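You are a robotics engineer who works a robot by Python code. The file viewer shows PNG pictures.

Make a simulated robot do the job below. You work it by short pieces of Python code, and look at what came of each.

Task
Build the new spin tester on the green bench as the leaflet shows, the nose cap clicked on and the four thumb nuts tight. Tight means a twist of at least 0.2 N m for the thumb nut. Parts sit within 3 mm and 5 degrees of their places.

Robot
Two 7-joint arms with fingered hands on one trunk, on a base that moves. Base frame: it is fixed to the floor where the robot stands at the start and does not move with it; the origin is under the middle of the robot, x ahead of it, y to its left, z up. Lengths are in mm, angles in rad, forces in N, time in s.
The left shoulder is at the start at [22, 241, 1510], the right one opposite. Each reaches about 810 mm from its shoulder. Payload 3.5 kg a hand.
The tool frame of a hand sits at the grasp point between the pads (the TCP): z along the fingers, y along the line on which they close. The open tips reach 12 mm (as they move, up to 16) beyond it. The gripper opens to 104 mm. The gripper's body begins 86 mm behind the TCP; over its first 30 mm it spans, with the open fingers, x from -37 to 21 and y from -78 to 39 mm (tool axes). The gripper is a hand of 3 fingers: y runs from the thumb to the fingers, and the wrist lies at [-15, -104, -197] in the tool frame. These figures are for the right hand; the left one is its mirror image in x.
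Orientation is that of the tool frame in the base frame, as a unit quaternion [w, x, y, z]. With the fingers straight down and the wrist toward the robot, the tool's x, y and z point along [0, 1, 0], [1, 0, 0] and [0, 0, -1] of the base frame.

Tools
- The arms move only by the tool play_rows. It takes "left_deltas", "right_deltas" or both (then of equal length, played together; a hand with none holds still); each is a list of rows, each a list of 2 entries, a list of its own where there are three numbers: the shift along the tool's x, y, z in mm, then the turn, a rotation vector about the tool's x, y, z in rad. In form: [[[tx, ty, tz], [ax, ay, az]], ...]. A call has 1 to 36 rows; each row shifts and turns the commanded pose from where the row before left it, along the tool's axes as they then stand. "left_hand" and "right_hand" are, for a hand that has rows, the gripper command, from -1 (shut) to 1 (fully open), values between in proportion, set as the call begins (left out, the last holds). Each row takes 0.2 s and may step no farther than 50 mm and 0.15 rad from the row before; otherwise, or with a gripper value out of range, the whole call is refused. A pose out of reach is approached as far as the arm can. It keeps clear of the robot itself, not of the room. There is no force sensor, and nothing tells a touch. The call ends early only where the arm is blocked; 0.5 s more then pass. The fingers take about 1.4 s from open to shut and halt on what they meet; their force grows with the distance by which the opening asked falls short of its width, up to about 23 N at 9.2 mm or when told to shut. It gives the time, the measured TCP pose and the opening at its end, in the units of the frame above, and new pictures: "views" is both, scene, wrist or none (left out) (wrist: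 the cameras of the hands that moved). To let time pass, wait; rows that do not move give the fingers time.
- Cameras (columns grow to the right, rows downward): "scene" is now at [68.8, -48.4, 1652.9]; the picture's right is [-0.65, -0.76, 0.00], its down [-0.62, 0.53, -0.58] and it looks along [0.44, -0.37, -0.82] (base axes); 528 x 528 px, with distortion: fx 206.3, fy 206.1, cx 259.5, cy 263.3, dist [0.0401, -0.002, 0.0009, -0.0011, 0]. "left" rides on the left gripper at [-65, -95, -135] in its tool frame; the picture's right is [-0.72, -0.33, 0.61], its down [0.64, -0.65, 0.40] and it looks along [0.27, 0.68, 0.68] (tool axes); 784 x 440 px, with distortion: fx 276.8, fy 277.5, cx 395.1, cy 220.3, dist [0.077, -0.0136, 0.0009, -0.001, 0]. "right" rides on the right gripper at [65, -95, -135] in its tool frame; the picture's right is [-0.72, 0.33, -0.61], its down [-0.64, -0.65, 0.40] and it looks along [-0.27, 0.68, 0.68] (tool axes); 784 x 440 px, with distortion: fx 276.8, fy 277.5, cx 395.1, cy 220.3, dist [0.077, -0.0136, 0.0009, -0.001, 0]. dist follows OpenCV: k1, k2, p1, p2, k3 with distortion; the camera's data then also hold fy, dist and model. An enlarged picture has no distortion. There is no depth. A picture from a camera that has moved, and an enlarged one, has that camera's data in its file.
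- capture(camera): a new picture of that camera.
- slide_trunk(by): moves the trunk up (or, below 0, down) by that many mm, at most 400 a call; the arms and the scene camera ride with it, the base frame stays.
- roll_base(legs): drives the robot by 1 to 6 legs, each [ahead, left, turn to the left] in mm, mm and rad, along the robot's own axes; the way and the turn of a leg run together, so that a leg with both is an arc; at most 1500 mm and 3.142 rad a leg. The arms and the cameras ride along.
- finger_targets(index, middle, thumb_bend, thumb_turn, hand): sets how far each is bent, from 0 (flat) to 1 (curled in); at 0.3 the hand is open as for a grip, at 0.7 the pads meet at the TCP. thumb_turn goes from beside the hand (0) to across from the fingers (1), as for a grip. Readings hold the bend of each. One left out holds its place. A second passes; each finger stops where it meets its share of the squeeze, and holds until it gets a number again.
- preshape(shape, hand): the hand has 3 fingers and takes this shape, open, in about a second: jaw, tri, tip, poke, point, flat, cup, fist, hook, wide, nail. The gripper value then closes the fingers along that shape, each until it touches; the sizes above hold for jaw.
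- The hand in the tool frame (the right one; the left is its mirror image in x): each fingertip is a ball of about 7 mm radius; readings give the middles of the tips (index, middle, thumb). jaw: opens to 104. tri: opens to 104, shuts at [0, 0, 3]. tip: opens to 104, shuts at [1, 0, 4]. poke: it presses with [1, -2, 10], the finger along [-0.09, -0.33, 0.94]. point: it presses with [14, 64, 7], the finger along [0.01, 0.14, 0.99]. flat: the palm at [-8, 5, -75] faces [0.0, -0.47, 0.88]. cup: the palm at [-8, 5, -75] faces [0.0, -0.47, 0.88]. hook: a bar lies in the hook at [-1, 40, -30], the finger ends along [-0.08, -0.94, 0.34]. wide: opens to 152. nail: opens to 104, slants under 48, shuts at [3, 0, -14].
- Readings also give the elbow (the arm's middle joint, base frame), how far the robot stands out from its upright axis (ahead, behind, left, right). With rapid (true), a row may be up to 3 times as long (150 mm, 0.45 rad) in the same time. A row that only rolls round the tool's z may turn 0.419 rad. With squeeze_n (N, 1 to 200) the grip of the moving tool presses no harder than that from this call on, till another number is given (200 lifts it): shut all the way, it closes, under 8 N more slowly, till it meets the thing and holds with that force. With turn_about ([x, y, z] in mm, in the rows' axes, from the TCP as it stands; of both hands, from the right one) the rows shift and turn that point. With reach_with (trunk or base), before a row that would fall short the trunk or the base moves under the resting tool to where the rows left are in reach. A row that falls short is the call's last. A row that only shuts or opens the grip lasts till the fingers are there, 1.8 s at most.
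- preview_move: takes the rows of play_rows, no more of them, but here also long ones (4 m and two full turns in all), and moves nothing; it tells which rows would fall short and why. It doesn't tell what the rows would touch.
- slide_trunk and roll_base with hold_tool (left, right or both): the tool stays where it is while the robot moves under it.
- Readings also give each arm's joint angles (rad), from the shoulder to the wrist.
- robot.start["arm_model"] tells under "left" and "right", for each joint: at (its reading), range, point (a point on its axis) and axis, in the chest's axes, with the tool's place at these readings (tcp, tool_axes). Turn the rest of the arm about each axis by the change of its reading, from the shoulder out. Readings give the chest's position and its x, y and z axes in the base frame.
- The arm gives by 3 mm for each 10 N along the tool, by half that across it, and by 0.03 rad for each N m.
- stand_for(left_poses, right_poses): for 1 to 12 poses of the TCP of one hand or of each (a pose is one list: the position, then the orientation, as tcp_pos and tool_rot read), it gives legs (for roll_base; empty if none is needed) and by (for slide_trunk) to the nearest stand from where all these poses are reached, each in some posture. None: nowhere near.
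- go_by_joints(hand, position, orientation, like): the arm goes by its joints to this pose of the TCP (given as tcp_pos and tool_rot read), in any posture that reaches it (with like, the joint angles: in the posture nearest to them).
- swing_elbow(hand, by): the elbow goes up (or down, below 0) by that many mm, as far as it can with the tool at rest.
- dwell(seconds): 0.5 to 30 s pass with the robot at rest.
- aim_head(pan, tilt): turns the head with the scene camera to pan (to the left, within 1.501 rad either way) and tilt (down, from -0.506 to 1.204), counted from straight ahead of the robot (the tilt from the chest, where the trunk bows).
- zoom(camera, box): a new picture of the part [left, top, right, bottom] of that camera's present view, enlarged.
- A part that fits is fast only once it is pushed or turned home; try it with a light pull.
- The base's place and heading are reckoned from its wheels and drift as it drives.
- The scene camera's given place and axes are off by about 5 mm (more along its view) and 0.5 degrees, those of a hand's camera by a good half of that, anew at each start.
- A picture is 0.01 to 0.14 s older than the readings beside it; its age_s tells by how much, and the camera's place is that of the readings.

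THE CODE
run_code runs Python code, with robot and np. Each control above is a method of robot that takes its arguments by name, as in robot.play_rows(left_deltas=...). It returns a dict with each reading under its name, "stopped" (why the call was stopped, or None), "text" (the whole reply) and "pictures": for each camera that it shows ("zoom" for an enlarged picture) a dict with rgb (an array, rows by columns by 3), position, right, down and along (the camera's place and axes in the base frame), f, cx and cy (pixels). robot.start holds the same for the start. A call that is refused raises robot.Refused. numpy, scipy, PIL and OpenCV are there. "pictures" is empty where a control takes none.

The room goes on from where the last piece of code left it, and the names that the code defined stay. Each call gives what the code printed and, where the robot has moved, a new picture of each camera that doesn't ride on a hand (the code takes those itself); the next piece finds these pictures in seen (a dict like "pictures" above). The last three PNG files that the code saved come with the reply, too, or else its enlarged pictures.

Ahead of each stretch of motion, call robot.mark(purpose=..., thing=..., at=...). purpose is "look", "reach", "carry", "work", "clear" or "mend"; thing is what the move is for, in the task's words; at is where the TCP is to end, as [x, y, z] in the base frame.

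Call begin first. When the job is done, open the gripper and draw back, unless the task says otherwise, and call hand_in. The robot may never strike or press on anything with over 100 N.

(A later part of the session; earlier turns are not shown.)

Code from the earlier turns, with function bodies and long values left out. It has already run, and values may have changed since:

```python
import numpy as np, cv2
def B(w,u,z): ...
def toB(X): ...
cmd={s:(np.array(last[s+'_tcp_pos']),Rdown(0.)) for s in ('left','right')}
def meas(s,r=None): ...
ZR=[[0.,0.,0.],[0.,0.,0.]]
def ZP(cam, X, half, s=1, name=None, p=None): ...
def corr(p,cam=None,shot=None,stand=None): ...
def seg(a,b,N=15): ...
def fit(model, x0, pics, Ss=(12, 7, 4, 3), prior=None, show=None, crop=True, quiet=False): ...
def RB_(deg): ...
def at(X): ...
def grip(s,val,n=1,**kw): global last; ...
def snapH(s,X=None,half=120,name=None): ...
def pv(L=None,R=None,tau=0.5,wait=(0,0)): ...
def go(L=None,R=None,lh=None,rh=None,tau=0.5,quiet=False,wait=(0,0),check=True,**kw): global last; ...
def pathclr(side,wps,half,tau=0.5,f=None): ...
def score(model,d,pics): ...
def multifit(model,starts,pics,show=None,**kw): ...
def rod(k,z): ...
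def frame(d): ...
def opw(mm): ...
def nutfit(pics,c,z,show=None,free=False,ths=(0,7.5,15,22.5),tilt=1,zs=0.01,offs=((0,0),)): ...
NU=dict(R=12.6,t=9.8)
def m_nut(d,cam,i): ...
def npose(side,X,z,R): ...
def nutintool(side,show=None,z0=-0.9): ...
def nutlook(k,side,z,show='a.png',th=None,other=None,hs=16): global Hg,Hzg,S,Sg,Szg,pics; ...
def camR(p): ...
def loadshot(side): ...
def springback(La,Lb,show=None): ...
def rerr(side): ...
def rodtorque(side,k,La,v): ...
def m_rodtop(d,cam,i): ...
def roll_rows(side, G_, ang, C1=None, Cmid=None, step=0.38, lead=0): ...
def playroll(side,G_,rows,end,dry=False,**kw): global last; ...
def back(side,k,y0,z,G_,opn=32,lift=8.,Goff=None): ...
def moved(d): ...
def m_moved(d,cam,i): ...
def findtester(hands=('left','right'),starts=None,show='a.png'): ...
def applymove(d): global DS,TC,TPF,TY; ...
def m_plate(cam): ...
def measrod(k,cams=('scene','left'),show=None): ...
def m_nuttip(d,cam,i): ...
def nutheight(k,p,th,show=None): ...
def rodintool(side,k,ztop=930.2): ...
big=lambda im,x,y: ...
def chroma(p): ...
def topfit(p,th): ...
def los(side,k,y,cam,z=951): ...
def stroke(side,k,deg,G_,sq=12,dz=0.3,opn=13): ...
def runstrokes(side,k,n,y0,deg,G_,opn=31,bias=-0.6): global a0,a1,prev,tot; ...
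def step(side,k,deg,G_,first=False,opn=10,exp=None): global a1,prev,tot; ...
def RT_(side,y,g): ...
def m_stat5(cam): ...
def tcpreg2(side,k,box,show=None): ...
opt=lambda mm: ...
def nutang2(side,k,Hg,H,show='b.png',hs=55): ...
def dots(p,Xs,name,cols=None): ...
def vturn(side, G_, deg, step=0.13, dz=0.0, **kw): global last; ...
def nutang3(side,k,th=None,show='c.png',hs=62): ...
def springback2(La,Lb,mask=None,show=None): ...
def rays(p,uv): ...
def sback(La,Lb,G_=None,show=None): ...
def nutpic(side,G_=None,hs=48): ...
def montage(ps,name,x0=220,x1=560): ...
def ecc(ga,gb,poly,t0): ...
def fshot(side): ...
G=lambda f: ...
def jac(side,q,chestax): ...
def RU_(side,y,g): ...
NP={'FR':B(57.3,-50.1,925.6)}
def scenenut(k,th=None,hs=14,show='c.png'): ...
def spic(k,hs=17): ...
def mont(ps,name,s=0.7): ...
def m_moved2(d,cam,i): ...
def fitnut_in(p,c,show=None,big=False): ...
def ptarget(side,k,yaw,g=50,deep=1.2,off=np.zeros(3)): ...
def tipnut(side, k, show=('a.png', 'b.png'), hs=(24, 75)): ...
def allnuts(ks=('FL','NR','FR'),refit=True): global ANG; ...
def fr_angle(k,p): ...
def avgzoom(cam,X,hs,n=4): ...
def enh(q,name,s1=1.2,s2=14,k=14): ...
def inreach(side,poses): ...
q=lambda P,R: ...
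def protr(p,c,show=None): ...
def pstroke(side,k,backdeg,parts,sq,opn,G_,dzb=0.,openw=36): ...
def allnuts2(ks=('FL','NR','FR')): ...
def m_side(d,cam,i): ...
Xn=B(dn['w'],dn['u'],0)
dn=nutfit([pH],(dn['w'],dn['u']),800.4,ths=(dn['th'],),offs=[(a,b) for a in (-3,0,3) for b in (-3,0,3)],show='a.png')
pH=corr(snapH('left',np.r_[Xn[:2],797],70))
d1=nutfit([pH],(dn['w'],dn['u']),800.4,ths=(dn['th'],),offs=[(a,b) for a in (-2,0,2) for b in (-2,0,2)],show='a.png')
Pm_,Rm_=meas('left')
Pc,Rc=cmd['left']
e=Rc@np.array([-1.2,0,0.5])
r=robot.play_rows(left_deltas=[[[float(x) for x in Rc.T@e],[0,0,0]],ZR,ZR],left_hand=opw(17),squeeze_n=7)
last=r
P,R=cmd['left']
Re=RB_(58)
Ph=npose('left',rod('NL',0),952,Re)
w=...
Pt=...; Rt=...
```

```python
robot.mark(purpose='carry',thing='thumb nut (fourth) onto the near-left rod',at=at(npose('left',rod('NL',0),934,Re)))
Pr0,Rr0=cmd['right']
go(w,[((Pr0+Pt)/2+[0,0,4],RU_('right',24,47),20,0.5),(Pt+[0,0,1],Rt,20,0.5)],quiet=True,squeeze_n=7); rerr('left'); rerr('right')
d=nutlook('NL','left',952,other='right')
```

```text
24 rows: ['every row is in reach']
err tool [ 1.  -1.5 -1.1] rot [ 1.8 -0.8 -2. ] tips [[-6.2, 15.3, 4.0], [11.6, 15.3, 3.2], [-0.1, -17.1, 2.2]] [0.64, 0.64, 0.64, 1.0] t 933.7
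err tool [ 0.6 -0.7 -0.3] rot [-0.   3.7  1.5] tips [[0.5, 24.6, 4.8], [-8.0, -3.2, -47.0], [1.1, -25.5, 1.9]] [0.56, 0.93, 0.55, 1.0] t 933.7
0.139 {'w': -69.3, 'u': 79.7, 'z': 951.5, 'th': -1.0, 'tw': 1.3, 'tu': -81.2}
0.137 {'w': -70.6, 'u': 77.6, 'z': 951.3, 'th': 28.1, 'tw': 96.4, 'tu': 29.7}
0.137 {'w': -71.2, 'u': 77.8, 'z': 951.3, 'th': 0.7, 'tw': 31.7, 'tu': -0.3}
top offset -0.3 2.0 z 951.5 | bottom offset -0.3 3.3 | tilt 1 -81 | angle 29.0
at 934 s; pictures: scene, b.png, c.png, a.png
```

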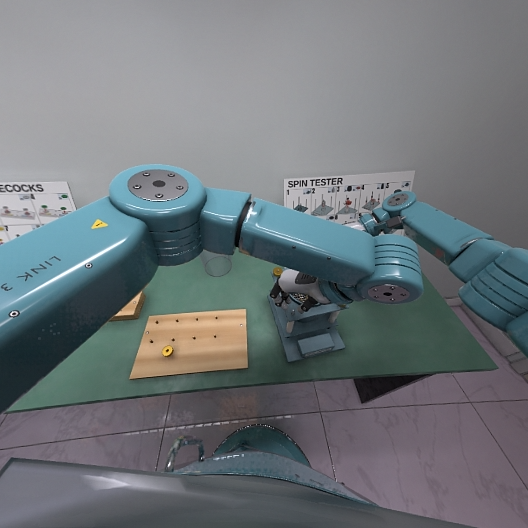

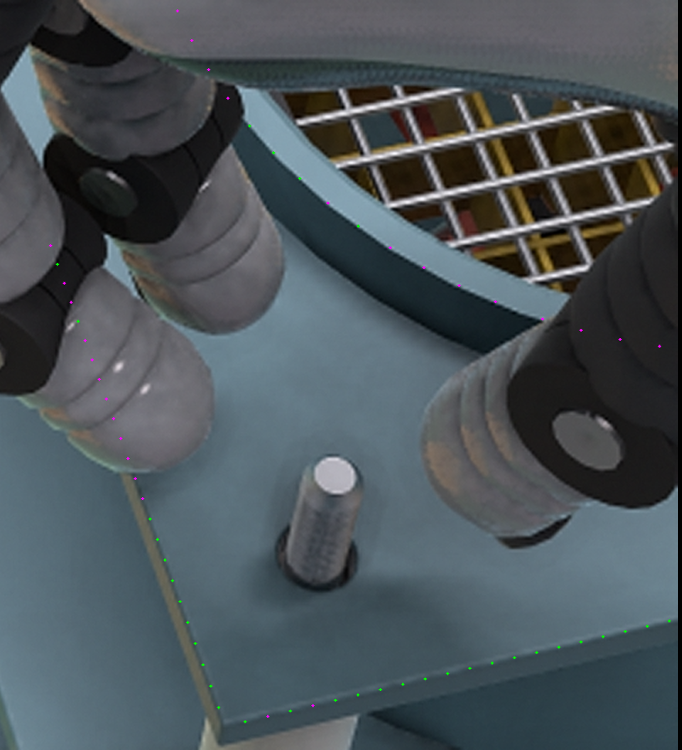

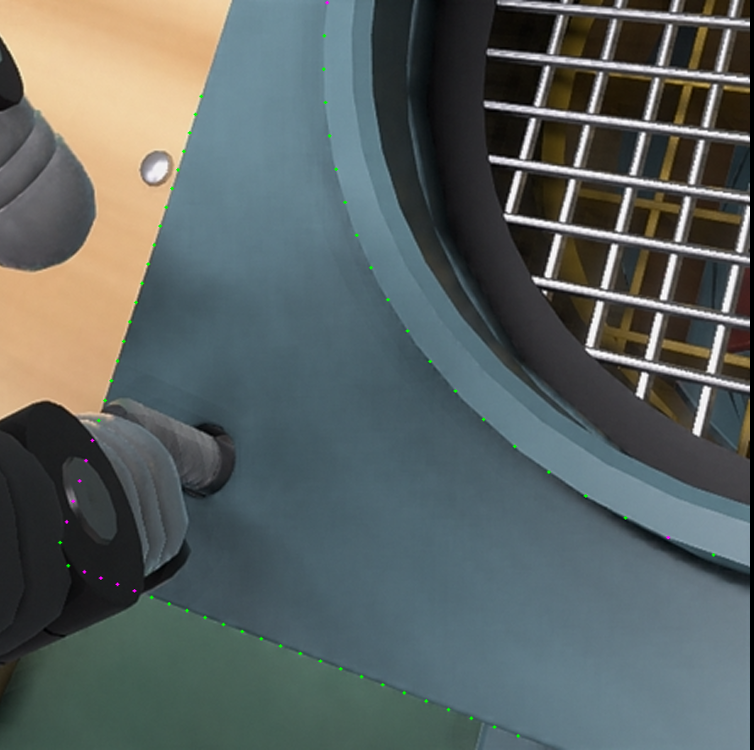

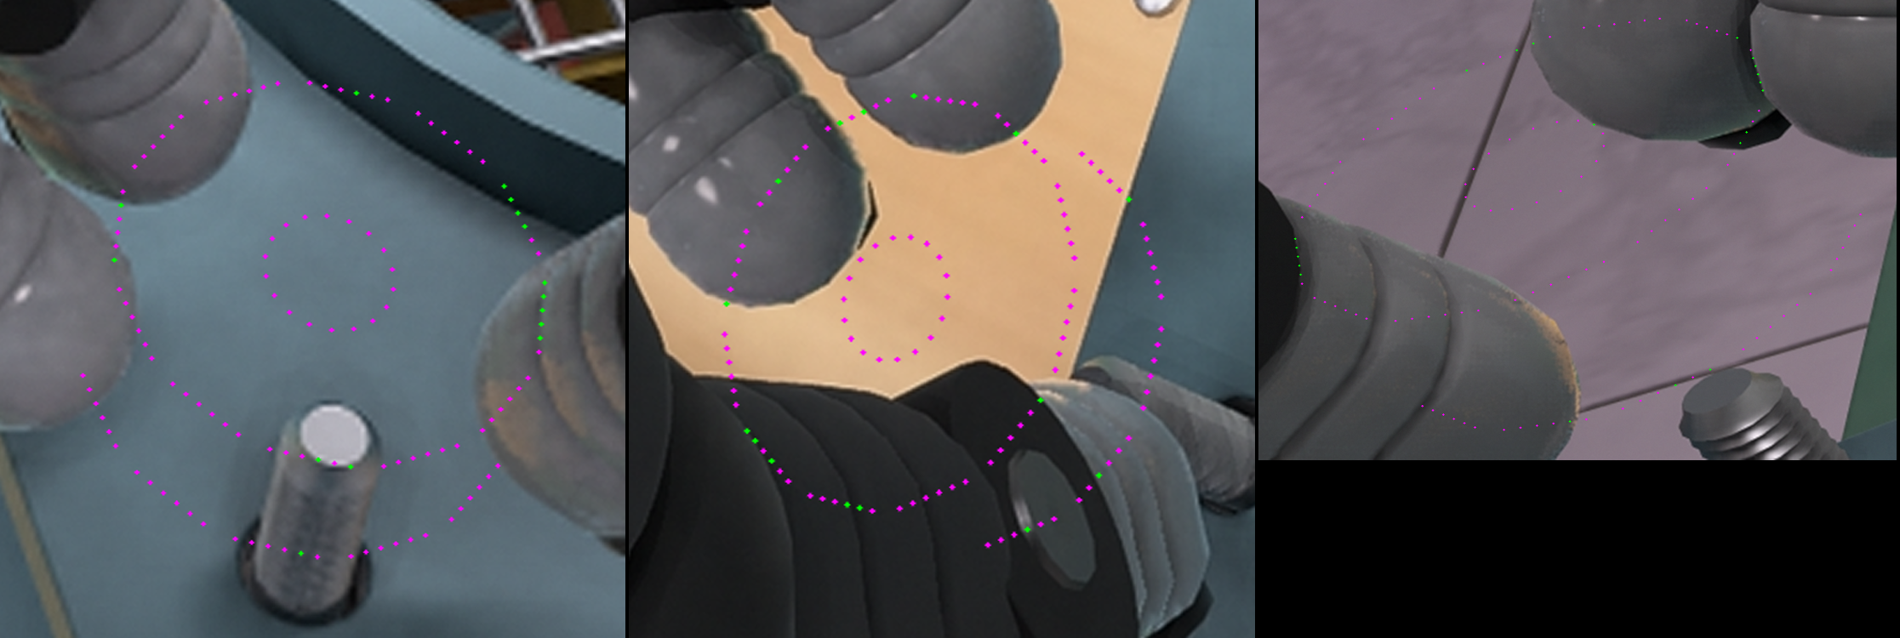

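```python
ps_=corr(ZP('scene',B(-83,394,797),14,2)); ds=nutfit([ps_],(-83,394),800.4,ths=(0,10,20),offs=[(a,b) for a in (-6,-3,0,3) for b in (-3,0,3,6)],show='b.png')
Rl=RB_(-90); Xn=B(ds['w'],ds['u'],0); Pl=np.r_[Xn[:2],820]-Rl@np.array([2.0,-0.8,0]); P,R=cmd['left']
w=[(P+[0,0,22],RB_(50),120,0.7),(B(-30,190,975),RB_(5),220,0.7),(B(-25,285,885),RB_(-45),220,0.7),(Pl+[0,0,14],RB_(-85),180,0.7),(Pl,Rl,60,0.7)]
robot.mark(purpose='mend',thing='thumb nut (fourth): pick it up again',at=at(Pl-[0,0,21]))
pathclr('left',w,20); go(w,None,lh=opw(36))
pH=corr(snapH('left',np.r_[Xn[:2],797],60)); dn=nutfit([pH],(ds['w'],ds['u']),800.4,ths=(ds['th'],),offs=[(a,b) for a in (-3,0,3) for b in (-3,0,3)],show='a.png')
Pm_,Rm_=meas('left'); print('nut in tool',(Rm_.T@(B(dn['w'],dn['u'],800.4)-Pm_)).round(1), last['left_width'])
```

```text
0.595 {'w': -86.2, 'u': 391.5, 'z': 800.4, 'th': 6.4, 'tw': -0.0, 'tu': 0.4}
0.595 {'w': -86.2, 'u': 391.5, 'z': 800.4, 'th': 6.4, 'tw': -0.0, 'tu': 0.4}
0.594 {'w': -86.2, 'u': 391.5, 'z': 800.4, 'th': 6.4, 'tw': 0.0, 'tu': 0.4}
22 {'FL': (83.9, 'i3', 4), 'FR': (153.4, 'i3', 0), 'NL': (16.4, 't3', 0), 'NR': (92.0, 't2', 0), 'tube': (125.2, 'm1', 12), 'duct': (47.7, 'i3', 0), 'mesh': (38.9, 'i3', 0), 'sFR': (152.7, 'i3', 0), 'sNR': (96.9, 't3', 0), 'sFL': (89.9, 'i3', 4), 'sNL': (32.0, 't3', 0), 'f1': (128.6, 'x', 21), 'f2': (101.3, 'x', 21), 'top': (26.6, 'i3', 0), 'cFL': (79.1, 'i3', 4), 'cFR': (144.2, 'i3', 0), 'cNL': (25.7, 'm3', 0), 'cNR': (87.1, 't3', 0), 'plate': (25.8, 'i3', 0), 'fan': (102.0, 'i3', 0)}
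22 rows: ['every row is in reach']
left P [ 508.8 -289.7  820.6] B [-88.8 391.1 820.6] err [-0.5  0.5  0.6] rot mrad [-0.8 -5.9  1.7] w 34.6 q [1.72, 1.32, -2.34, 2.1, 1.83, -0.44, -1.03]
t 938.4 stopped None [] chest [148.0, -406.6, 1211.3]
0.572 {'w': -85.6, 'u': 391.1, 'z': 800.4, 'th': 6.3, 'tw': 0.1, 'tu': 0.5}
0.562 {'w': -85.6, 'u': 391.1, 'z': 800.4, 'th': 6.3, 'tw': 0.0, 'tu': 0.4}
0.287 {'w': -85.8, 'u': 389.0, 'z': 800.4, 'th': 6.0, 'tw': 0.2, 'tu': 0.1}
nut in tool [ 3.1  0.  20.2] 34.6
at 938 s; pictures: scene, b.png, a.png
```

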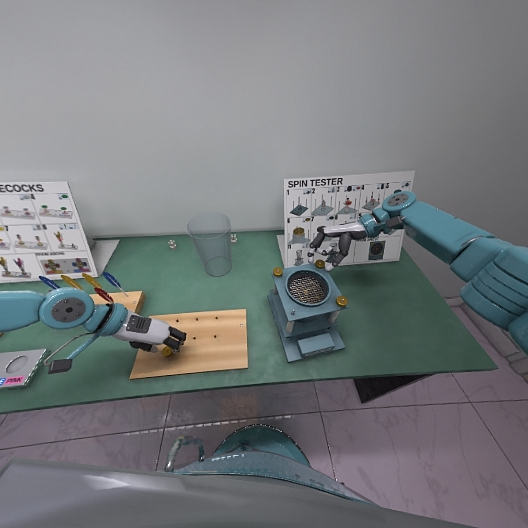

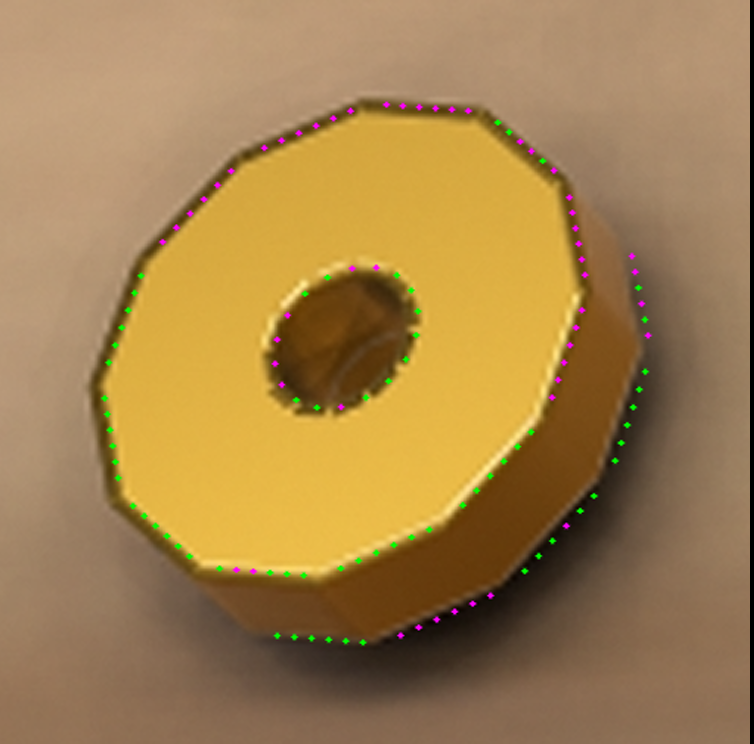

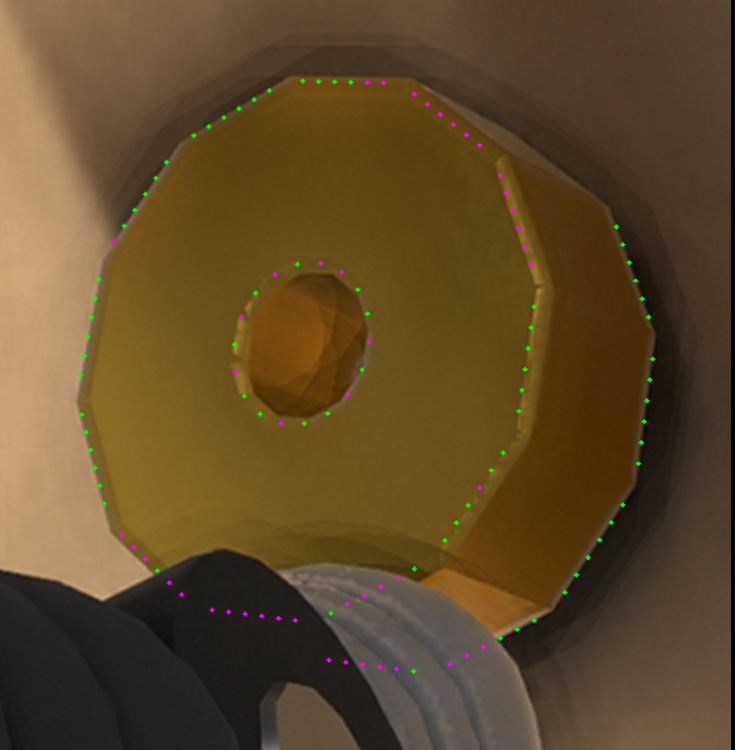

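```python
Pm_,Rm_=meas('left'); Pc,Rc=cmd['left']
e=np.r_[B(dn['w'],dn['u'],0)[:2],799.2]-Rm_@np.array([2.9,-0.8,0])-Pm_; print(e.round(1))
robot.mark(purpose='reach',thing='thumb nut (fourth)',at=at(Pc+e))
go([(Pc+e+[0,0,12],Rc,50),(Pc+e,Rc,40)],None,tau=0.3,quiet=True); rerr('left')
pH=corr(snapH('left',np.r_[Xn[:2],797],70)); d1=nutfit([pH],(dn['w'],dn['u']),800.4,ths=(dn['th'],),offs=[(a,b) for a in (-2,0,2) for b in (-2,0,2)])
Pm_,Rm_=meas('left'); nt=Rm_.T@(B(d1['w'],d1['u'],800.4)-Pm_); print('nut in tool',nt.round(1))
Pc,Rc=cmd['left']; e=Rc@np.array([np.clip(nt[0]-2.5,-2,2),np.clip(nt[1]+0.8,-2,2),0])
r=robot.play_rows(left_deltas=[[[float(x) for x in Rc.T@e],[0,0,0]],ZR,ZR],left_hand=opw(10),squeeze_n=10); last=r; cmd['left']=(Pc+e,Rc); rerr('left'); print(last['left_width'])
dn2,p_=nutintool('left',show='a.png'); snapH('left',np.r_[Xn[:2],797],110,'b.png');
```

```text
[  0.1  -0.8 -21.4]
4 rows: ['every row is in reach']
err tool [ 0.9  0.2 -1.5] rot [-0.8 -5.9  1.7] tips [[-5.4, 25.2, 3.4], [11.1, 24.3, 3.9], [0.4, -25.9, 3.4]] [0.56, 0.56, 0.58, 1.0] t 939.5
0.529 {'w': -86.8, 'u': 391.2, 'z': 800.4, 'th': 6.4, 'tw': -0.0, 'tu': 0.5}
0.529 {'w': -86.8, 'u': 391.2, 'z': 800.4, 'th': 6.4, 'tw': -0.0, 'tu': 0.5}
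0.529 {'w': -86.8, 'u': 391.2, 'z': 800.4, 'th': 6.4, 'tw': -0.0, 'tu': 0.5}
nut in tool [ 0.2 -1.5 -0.3]
err tool [ 0.6 -0.5 -3. ] rot [-5.1 -7.4  1.7] tips [[-7.7, 16.3, 3.5], [12.2, 11.2, 1.8], [1.0, -11.4, 2.1]] [0.63, 0.69, 0.65, 1.0] t 940.8
14.9
0.217 {'w': -87.3, 'u': 392.6, 'z': 804.2, 'th': 24.3, 'tw': -5.0, 'tu': 18.8}
0.21 {'w': -86.8, 'u': 392.3, 'z': 803.6, 'th': -9.5, 'tw': 15.8, 'tu': 32.8}
0.21 {'w': -86.8, 'u': 392.3, 'z': 803.7, 'th': -6.8, 'tw': 8.8, 'tu': 23.1}
nut in tool [ 2.  -1.4 -2.6] [ 0. -0. -1.] angle 24.3
at 941 s; pictures: scene, a.png, b.png
```

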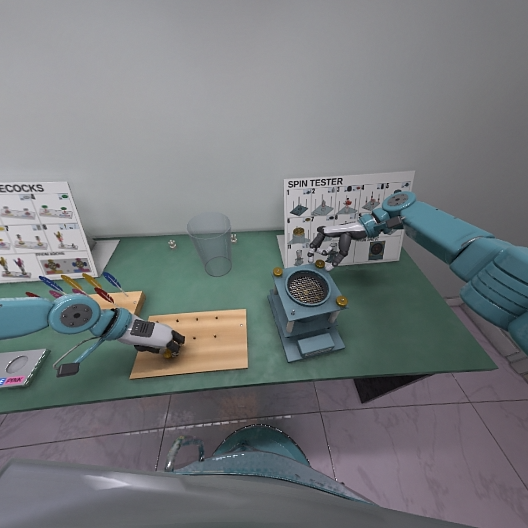

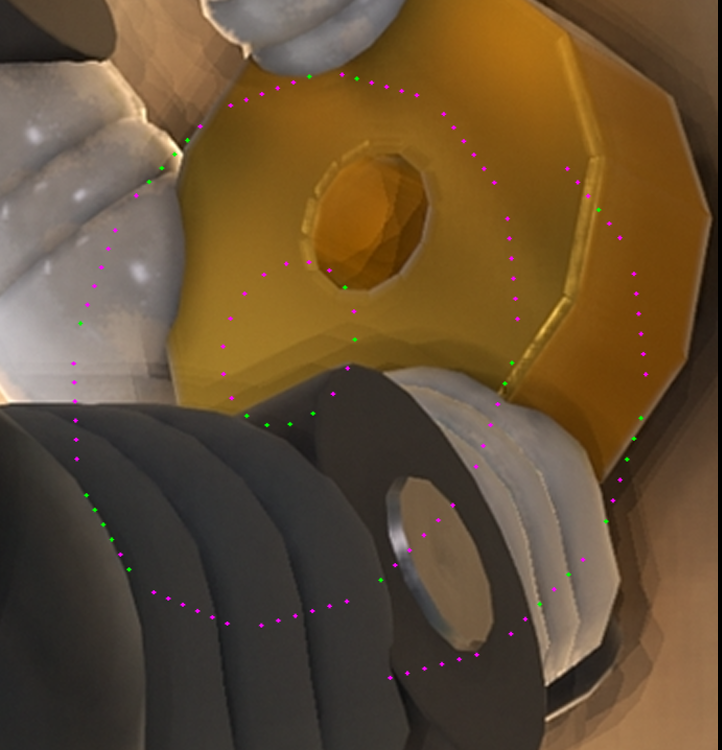

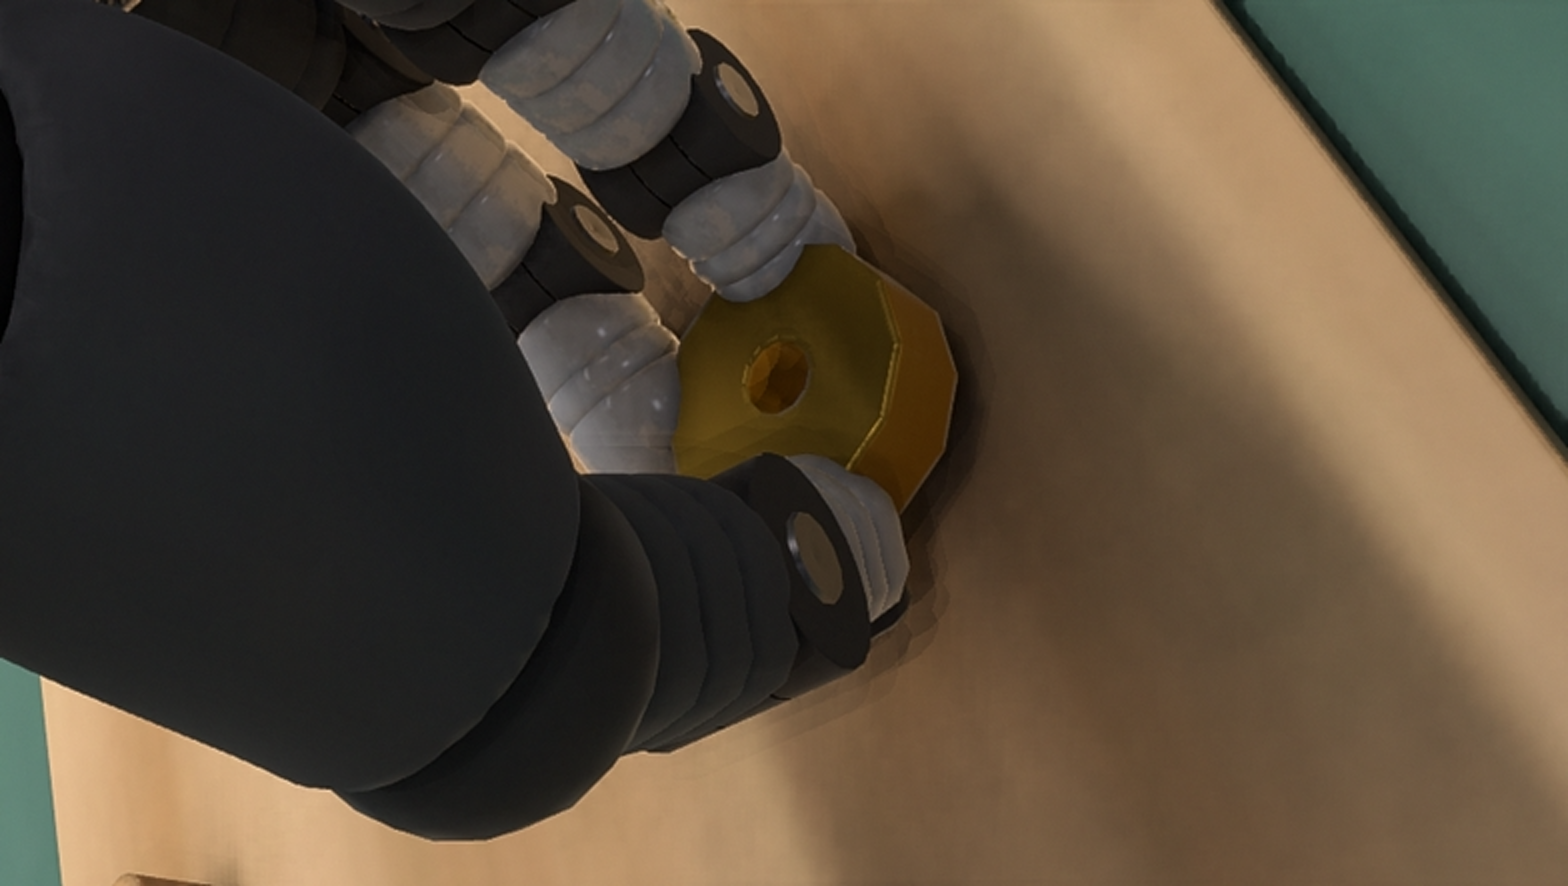

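```python
robot.mark(purpose='carry',thing='thumb nut (fourth) onto the near-left rod',at=at(npose('left',rod('NL',0),934,Re)))
Pc,Rc=cmd['left']; go([(Pc+[0,0,8],Rc,30),(Pc+[0,0,22],Rc,50)],None,tau=0.3,quiet=True); rerr('left'); print(last['left_width'])
def nutintool2(side,show='a.png',starts=((2.5,-0.8),(0,2),(-1,4),(1,4),(-3,2),(4,2))):
    Pm_,Rm_=meas(side); g=corr(snapH(side,Pm_+Rm_@np.array([1,1.5,0]),75)); st=[]
    for x,y in starts:
        c=toB(Pm_+Rm_@np.array([x,y,-0.5])); st+=[dict(w=c[0],u=c[1],z=c[2],th=t,tw=0,tu=0) for t in (0,10,20)]
    dn=multifit(m_nut,st,[g],Ss=(30,20,12,7,4,3),prior=dict(tw=60,tu=60,z=0.5),show=show)
    X=frame(dn); print('nut in tool',(Rm_.T@(X[0]-Pm_)).round(1),np.round(Rm_.T@X[3],3).tolist(),'angle %.1f'%(dn['th']%30)); return dn
NU['R']=12.8; NU['t']=9.0
dn2=nutintool2('left'); snapH('left',None,130,'b.png');
```

```text
5 rows: ['every row is in reach']
err tool [-0.4 -1.  -0.8] rot [-0.8 -5.9  1.7] tips [[-5.2, 10.7, 3.8], [11.1, 11.7, 3.2], [0.2, -10.6, 2.9]] [0.67, 0.67, 0.66, 1.0] t 942.3
11.1
0.254 {'w': -86.7, 'u': 390.2, 'z': 821.7, 'th': 22.9, 'tw': 92.6, 'tu': -26.1}
0.253 {'w': -87.3, 'u': 388.5, 'z': 821.6, 'th': 1.6, 'tw': -11.0, 'tu': -136.3}
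0.249 {'w': -91.0, 'u': 389.6, 'z': 821.7, 'th': 16.6, 'tw': -9.3, 'tu': -81.6}
nut in tool [ 3.6  1.5 -0.3] [0.098, 0.025, -0.995] angle 22.9
at 942 s; pictures: scene, a.png, b.png
```

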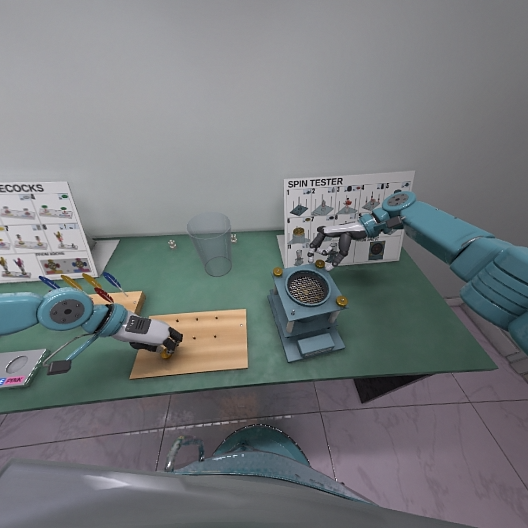

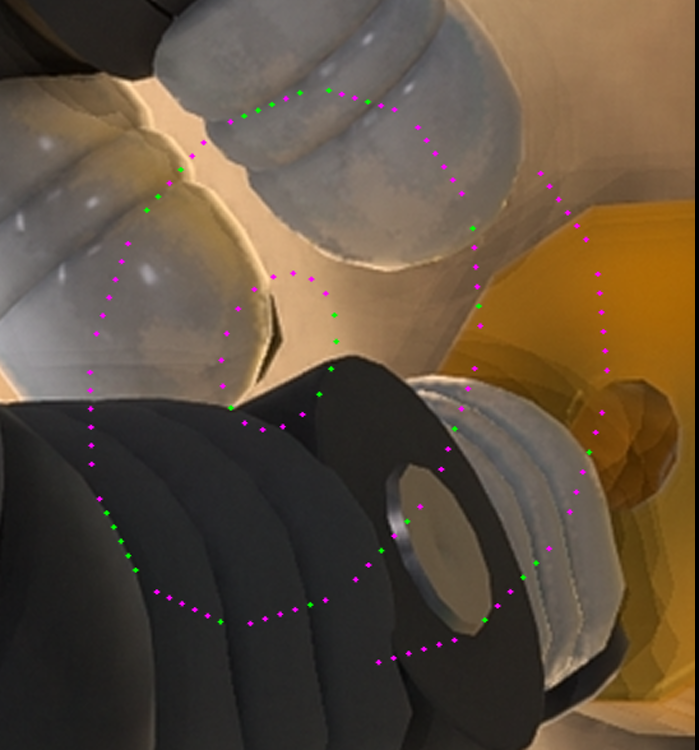

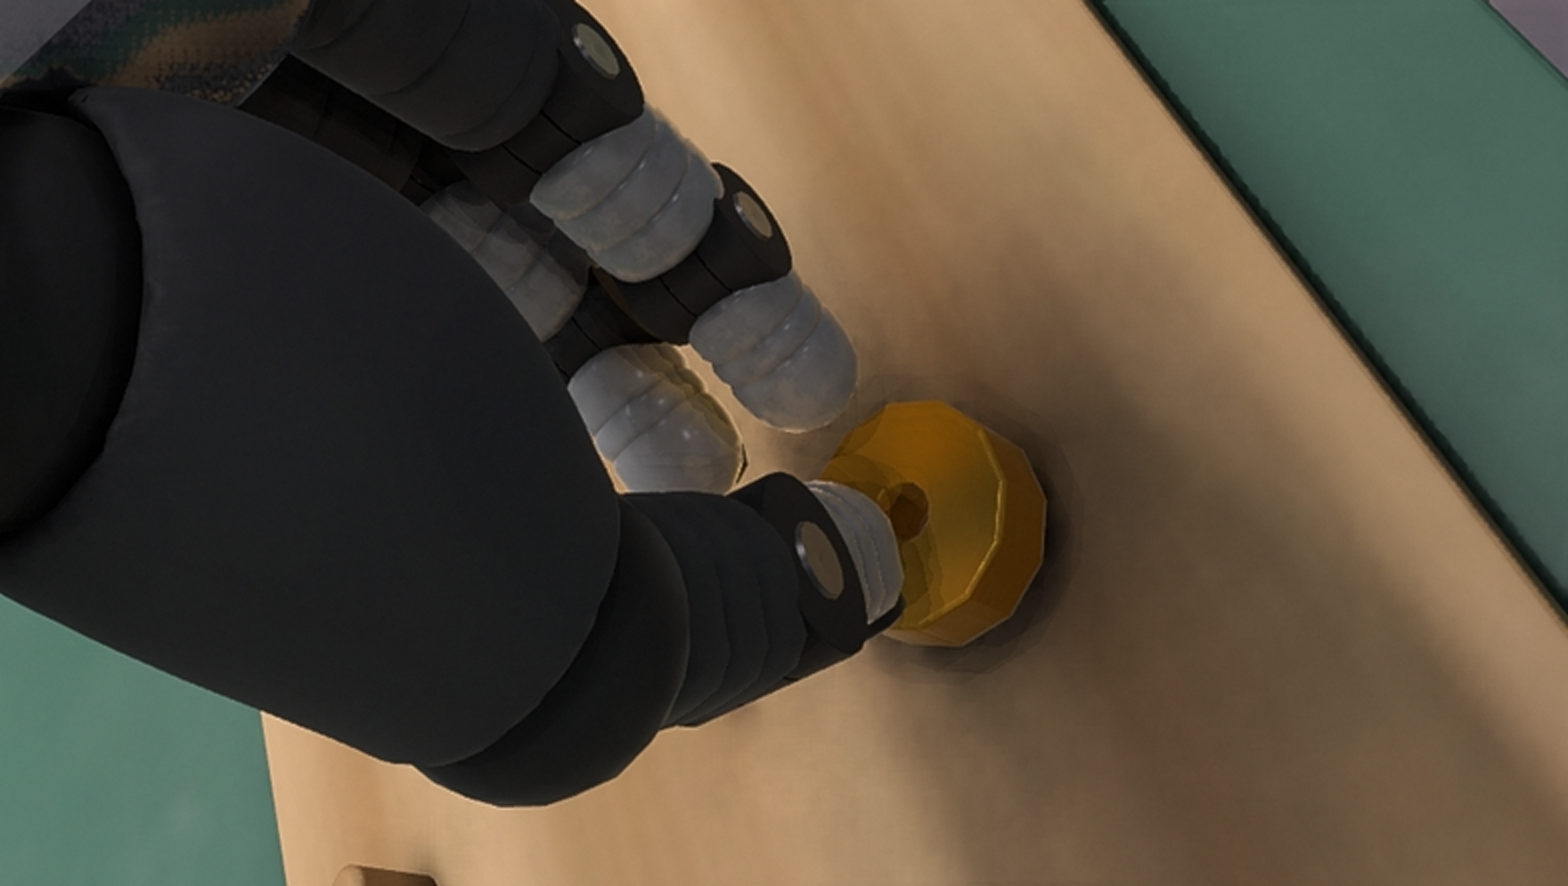

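```python
def m_sil(d,cam,i):
    cc,ea,eb,ax=frame(dict(d,tw=d.get('tw',0),tu=d.get('tu',0))); e=lambda k:np.cos(k*np.pi/6)*ea+np.sin(k*np.pi/6)*eb; v=cam-cc; a0=np.arctan2(v@eb,v@ea); j0=int(np.floor(a0/(np.pi/6))); out=[]; R=d.get('R',12.95)
    for j in range(j0-6,j0+6):
        a,b=e(j)*.8+e(j+1)*.2,e(j)*.2+e(j+1)*.8
        if abs(j-j0)<=2: out.append(seg(cc+R*a-ax*8.75,cc+R*b-ax*8.75,8))
        elif abs(j-j0)>=4: out.append(seg(cc+R*a-ax*0.3,cc+R*b-ax*0.3,8))
    return out
# check of the scale on a seated nut of known height, seen by the right hand
pr=corr(ZP('right',NP['FR'],50,2)); s_,w_,u_,th=fitnut_in(pr,toB(NP['FR'])+[-1,1,0],big=True)
print('FR',fit(m_sil,dict(w=w_,u=u_,z=930.2,th=th),[pr],Ss=(12,7,4,3),quiet=True,show='b.png'))
for z0 in (797,800.4,803):
    C=toB(pH['position']); k=(C[2]-z0)/(C[2]-800.4); w0=C[0]+(d1['w']-C[0])*k; u0=C[1]+(d1['u']-C[1])*k
    d=fit(m_sil,dict(w=w0,u=u0,z=z0,th=d1['th']),[pH],Ss=(12,7,4,3),quiet=True,show='a.png'); print({k:round(float(v),1) for k,v in d.items()},round(score(m_sil,d,[pH]),2))
print(pH['read']['left_tcp_pos'],toB(pH['read']['left_tcp_pos']))
Xn=B(-88,392,797); p2=corr(snapH('left',Xn,60)); dn=nutfit([p2],(-88,392),800.4,ths=(0,10,20),offs=[(a,b) for a in (-4,0,4) for b in (-4,0,4)])
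print(fit(m_sil,dict(w=dn['w'],u=dn['u'],z=800.4,th=dn['th']),[p2],Ss=(12,7,4,3),quiet=True,show='c.png'))
```

```text
FR {'w': np.float64(65.61421680204434), 'u': np.float64(-21.51411885485148), 'z': np.float64(930.595898338552), 'th': np.float64(9.81887021467939)}
{'w': -87.0, 'u': 391.2, 'z': 800.0, 'th': 6.9} 0.75
{'w': -87.6, 'u': 392.1, 'z': 801.1, 'th': 6.2} 0.78
{'w': -87.6, 'u': 392.1, 'z': 801.1, 'th': 6.2} 0.78
[510.1, -291.5, 800.1] [-87.  389.7 800.1]
0.507 {'w': -91.9, 'u': 392.7, 'z': 800.4, 'th': 10.8, 'tw': -0.8, 'tu': 0.6}
0.501 {'w': -91.9, 'u': 392.8, 'z': 800.4, 'th': 10.7, 'tw': -0.8, 'tu': 0.7}
0.411 {'w': -91.7, 'u': 392.6, 'z': 800.4, 'th': 17.3, 'tw': -0.1, 'tu': -0.1}
{'w': np.float64(-91.9756246829303), 'u': np.float64(393.0643902771487), 'z': np.float64(800.8072099050016), 'th': np.float64(10.153369163541129)}
at 942 s; pictures: b.png, a.png, c.png
```

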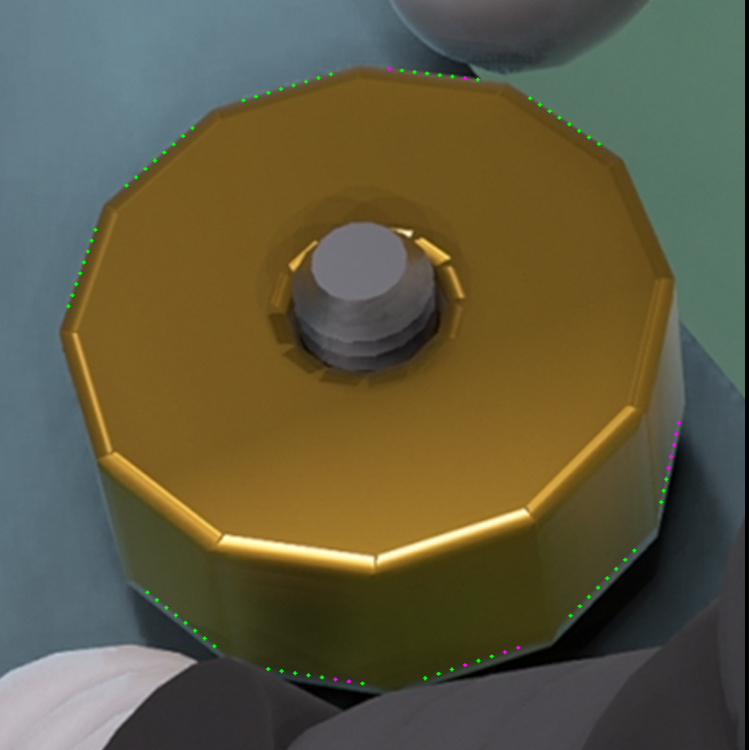

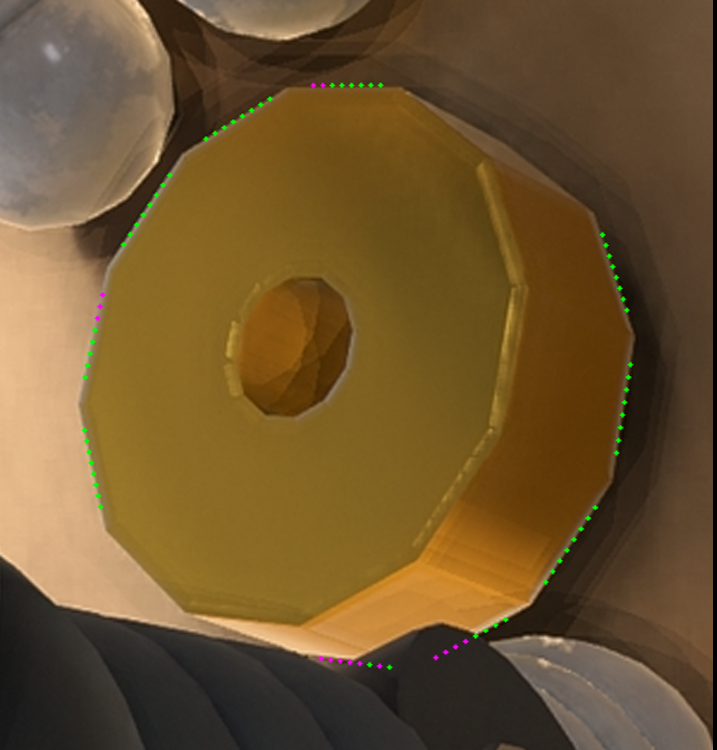

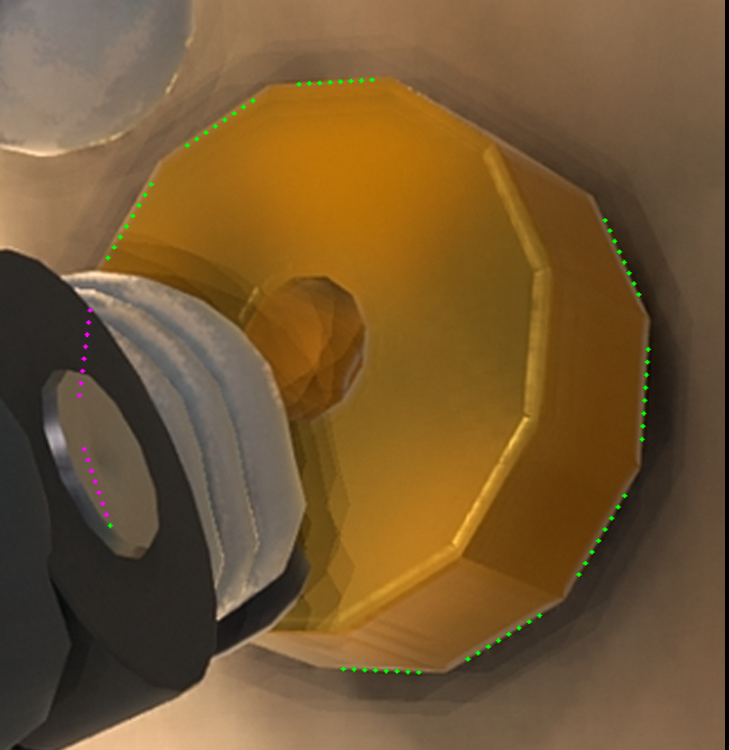

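```python
Pm_,Rm_=meas('left'); Pc,Rc=cmd['left']
e=np.r_[B(-91.9,393.0,0)[:2],796.0]-Rm_@np.array([3.2,-0.8,0])-Pm_; print(e.round(1))
robot.mark(purpose='mend',thing='thumb nut (fourth): grip it lower',at=at(Pc+e))
go([(Pc+e*[1,1,0]+[0,0,-3],Rc,14),(Pc+e,Rc,40)],None,tau=0.3,quiet=True,lh=opw(35)); rerr('left'); print(toB(meas('left')[0]))
pH=corr(snapH('left',B(-92,393,797),70)); d1=nutfit([pH],(-92,393),800.8,ths=(10.5,),offs=[(a,b) for a in (-2,0,2) for b in (-2,0,2)])
d1=fit(m_sil,dict(w=d1['w'],u=d1['u'],z=800.8,th=d1['th']),[pH],Ss=(12,7,4,3),quiet=True,show='a.png',prior=dict(z=0.7))
Pm_,Rm_=meas('left'); nt=Rm_.T@(B(d1['w'],d1['u'],d1['z'])-Pm_); print('nut in tool',nt.round(1)); snapH('left',B(-92,393,797),110,'b.png');
```

```text
[ -4.4   1.9 -25.4]
7 rows: ['every row is in reach']
err tool [ 0.5  0.5 -5.5] rot [-0.8 -5.9  1.7] tips [[-6.3, 23.1, 4.7], [11.4, 23.9, 4.1], [-0.1, -26.4, 3.1]] [0.58, 0.57, 0.57, 1.0] t 944.6
[-94.2 390.7 800.7]
0.571 {'w': -91.6, 'u': 392.4, 'z': 800.8, 'th': 10.6, 'tw': 0.1, 'tu': -0.4}
0.568 {'w': -91.6, 'u': 392.4, 'z': 800.8, 'th': 10.5, 'tw': 0.1, 'tu': -0.4}
0.567 {'w': -91.6, 'u': 392.4, 'z': 800.8, 'th': 10.5, 'tw': 0.1, 'tu': -0.4}
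nut in tool [ 1.7 -3.2 -1.9]
at 945 s; pictures: scene, a.png, b.png
```

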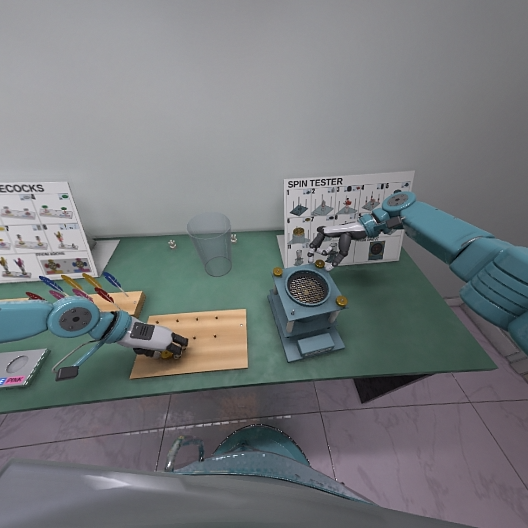

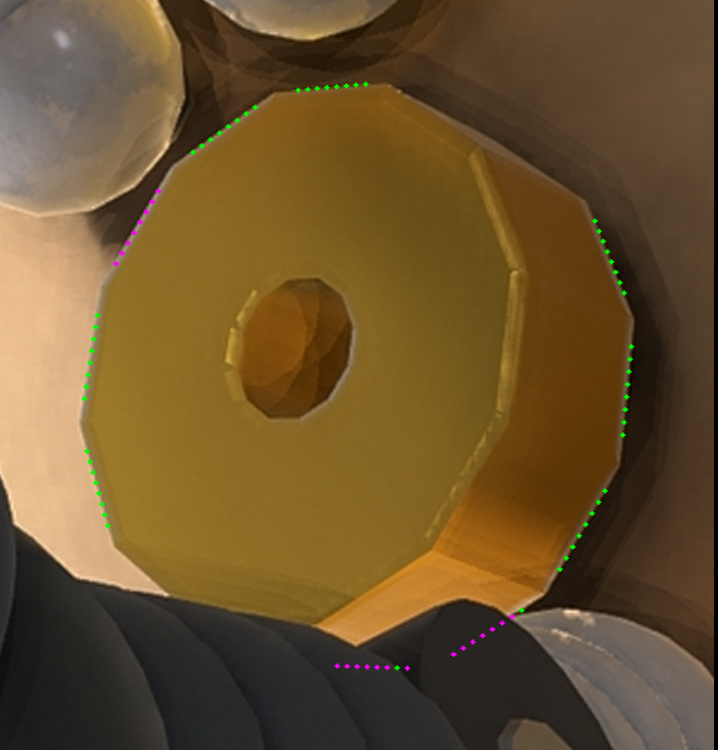

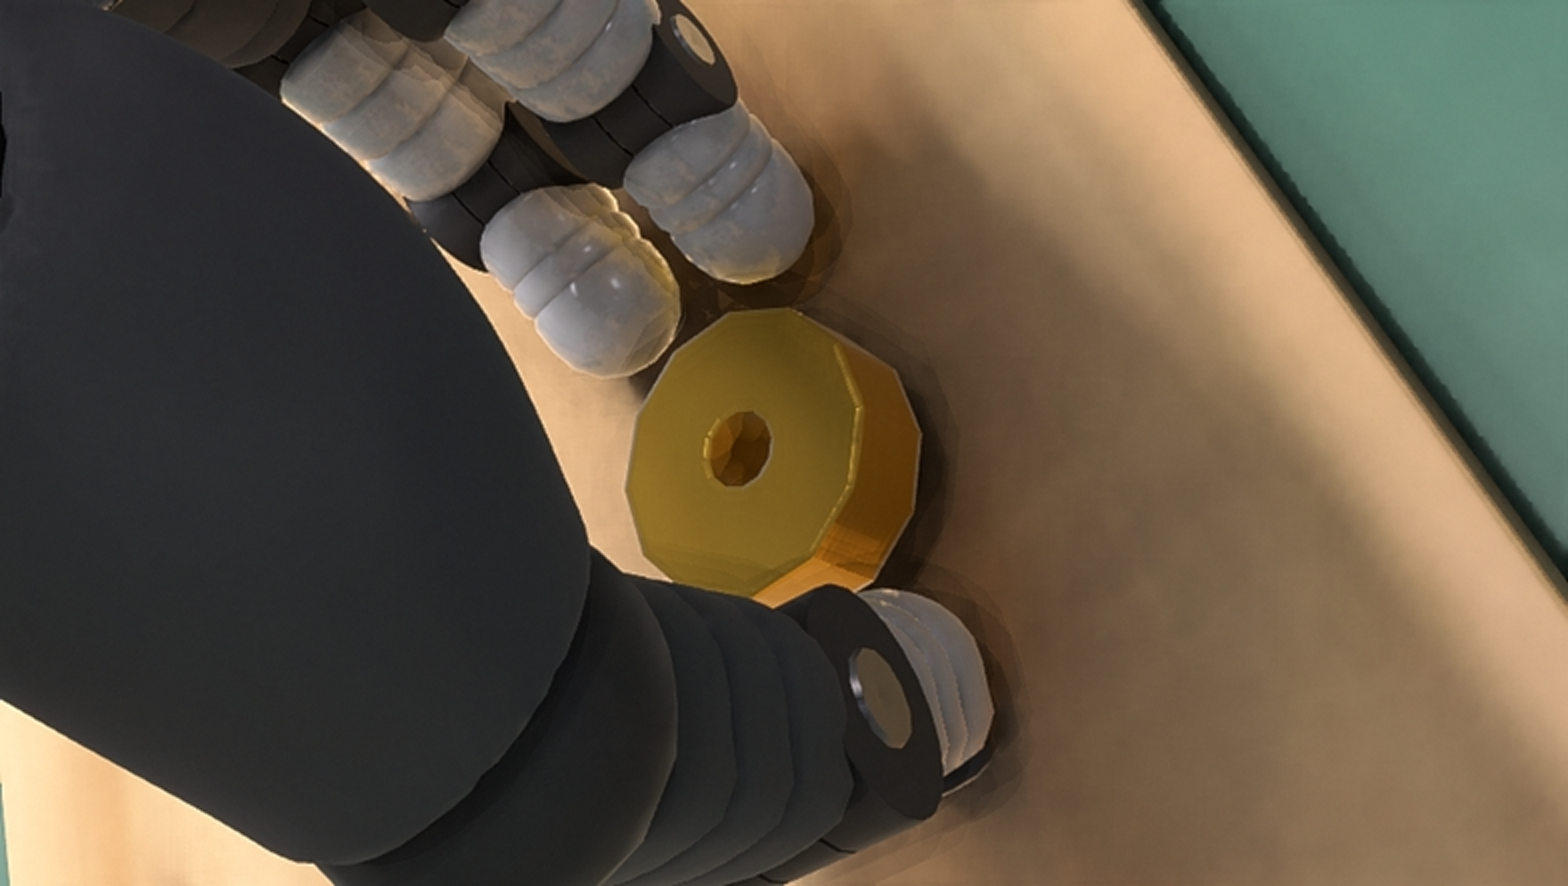

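```python
Pc,Rc=cmd['left']; e=Rc@np.array([0,-1.3,-4.4])
r=robot.play_rows(left_deltas=[[[float(x) for x in Rc.T@e],[0,0,0]]]); last=r; cmd['left']=(Pc+e,Rc); rerr('left')
grip('left',-1,3,squeeze_n=5); rerr('left'); print(toB(meas('left')[0]))
dn2=nutintool2('left'); snapH('left',B(-92,393,797),110,'b.png');
```

```text
err tool [ 0.2 -1.7 -1.9] rot [-0.8 -5.9  1.7] tips [[-6.3, 24.8, 4.4], [11.4, 23.9, 4.1], [0.6, -25.3, 2.5]] [0.56, 0.57, 0.58, 1.0] t 945.4
left width 2.3 tips [[-6.9, 13.1, 5.7], [10.8, 6.4, 5.3], [1.0, -16.0, 4.1]] bend [0.62, 0.7, 0.67, 1.0] t 946.7 None
err tool [ 0.9 -0.4 -3.2] rot [-4.8 -5.4  1.7] tips [[-6.9, 13.1, 5.7], [10.8, 6.4, 5.3], [1.0, -16.0, 4.1]] [0.62, 0.7, 0.67, 1.0] t 946.7
[-93.8 392.9 802.8]
0.323 {'w': -94.7, 'u': 387.3, 'z': 803.9, 'th': 29.5, 'tw': -4.5, 'tu': -48.7}
0.318 {'w': -94.3, 'u': 387.1, 'z': 803.2, 'th': 3.4, 'tw': -139.1, 'tu': -52.8}
0.305 {'w': -92.6, 'u': 389.5, 'z': 802.9, 'th': 8.3, 'tw': 27.9, 'tu': -130.5}
nut in tool [-0.9  5.6 -1.1] [0.002, 0.052, -0.999] angle 29.5
at 947 s; pictures: scene, a.png, b.png
```

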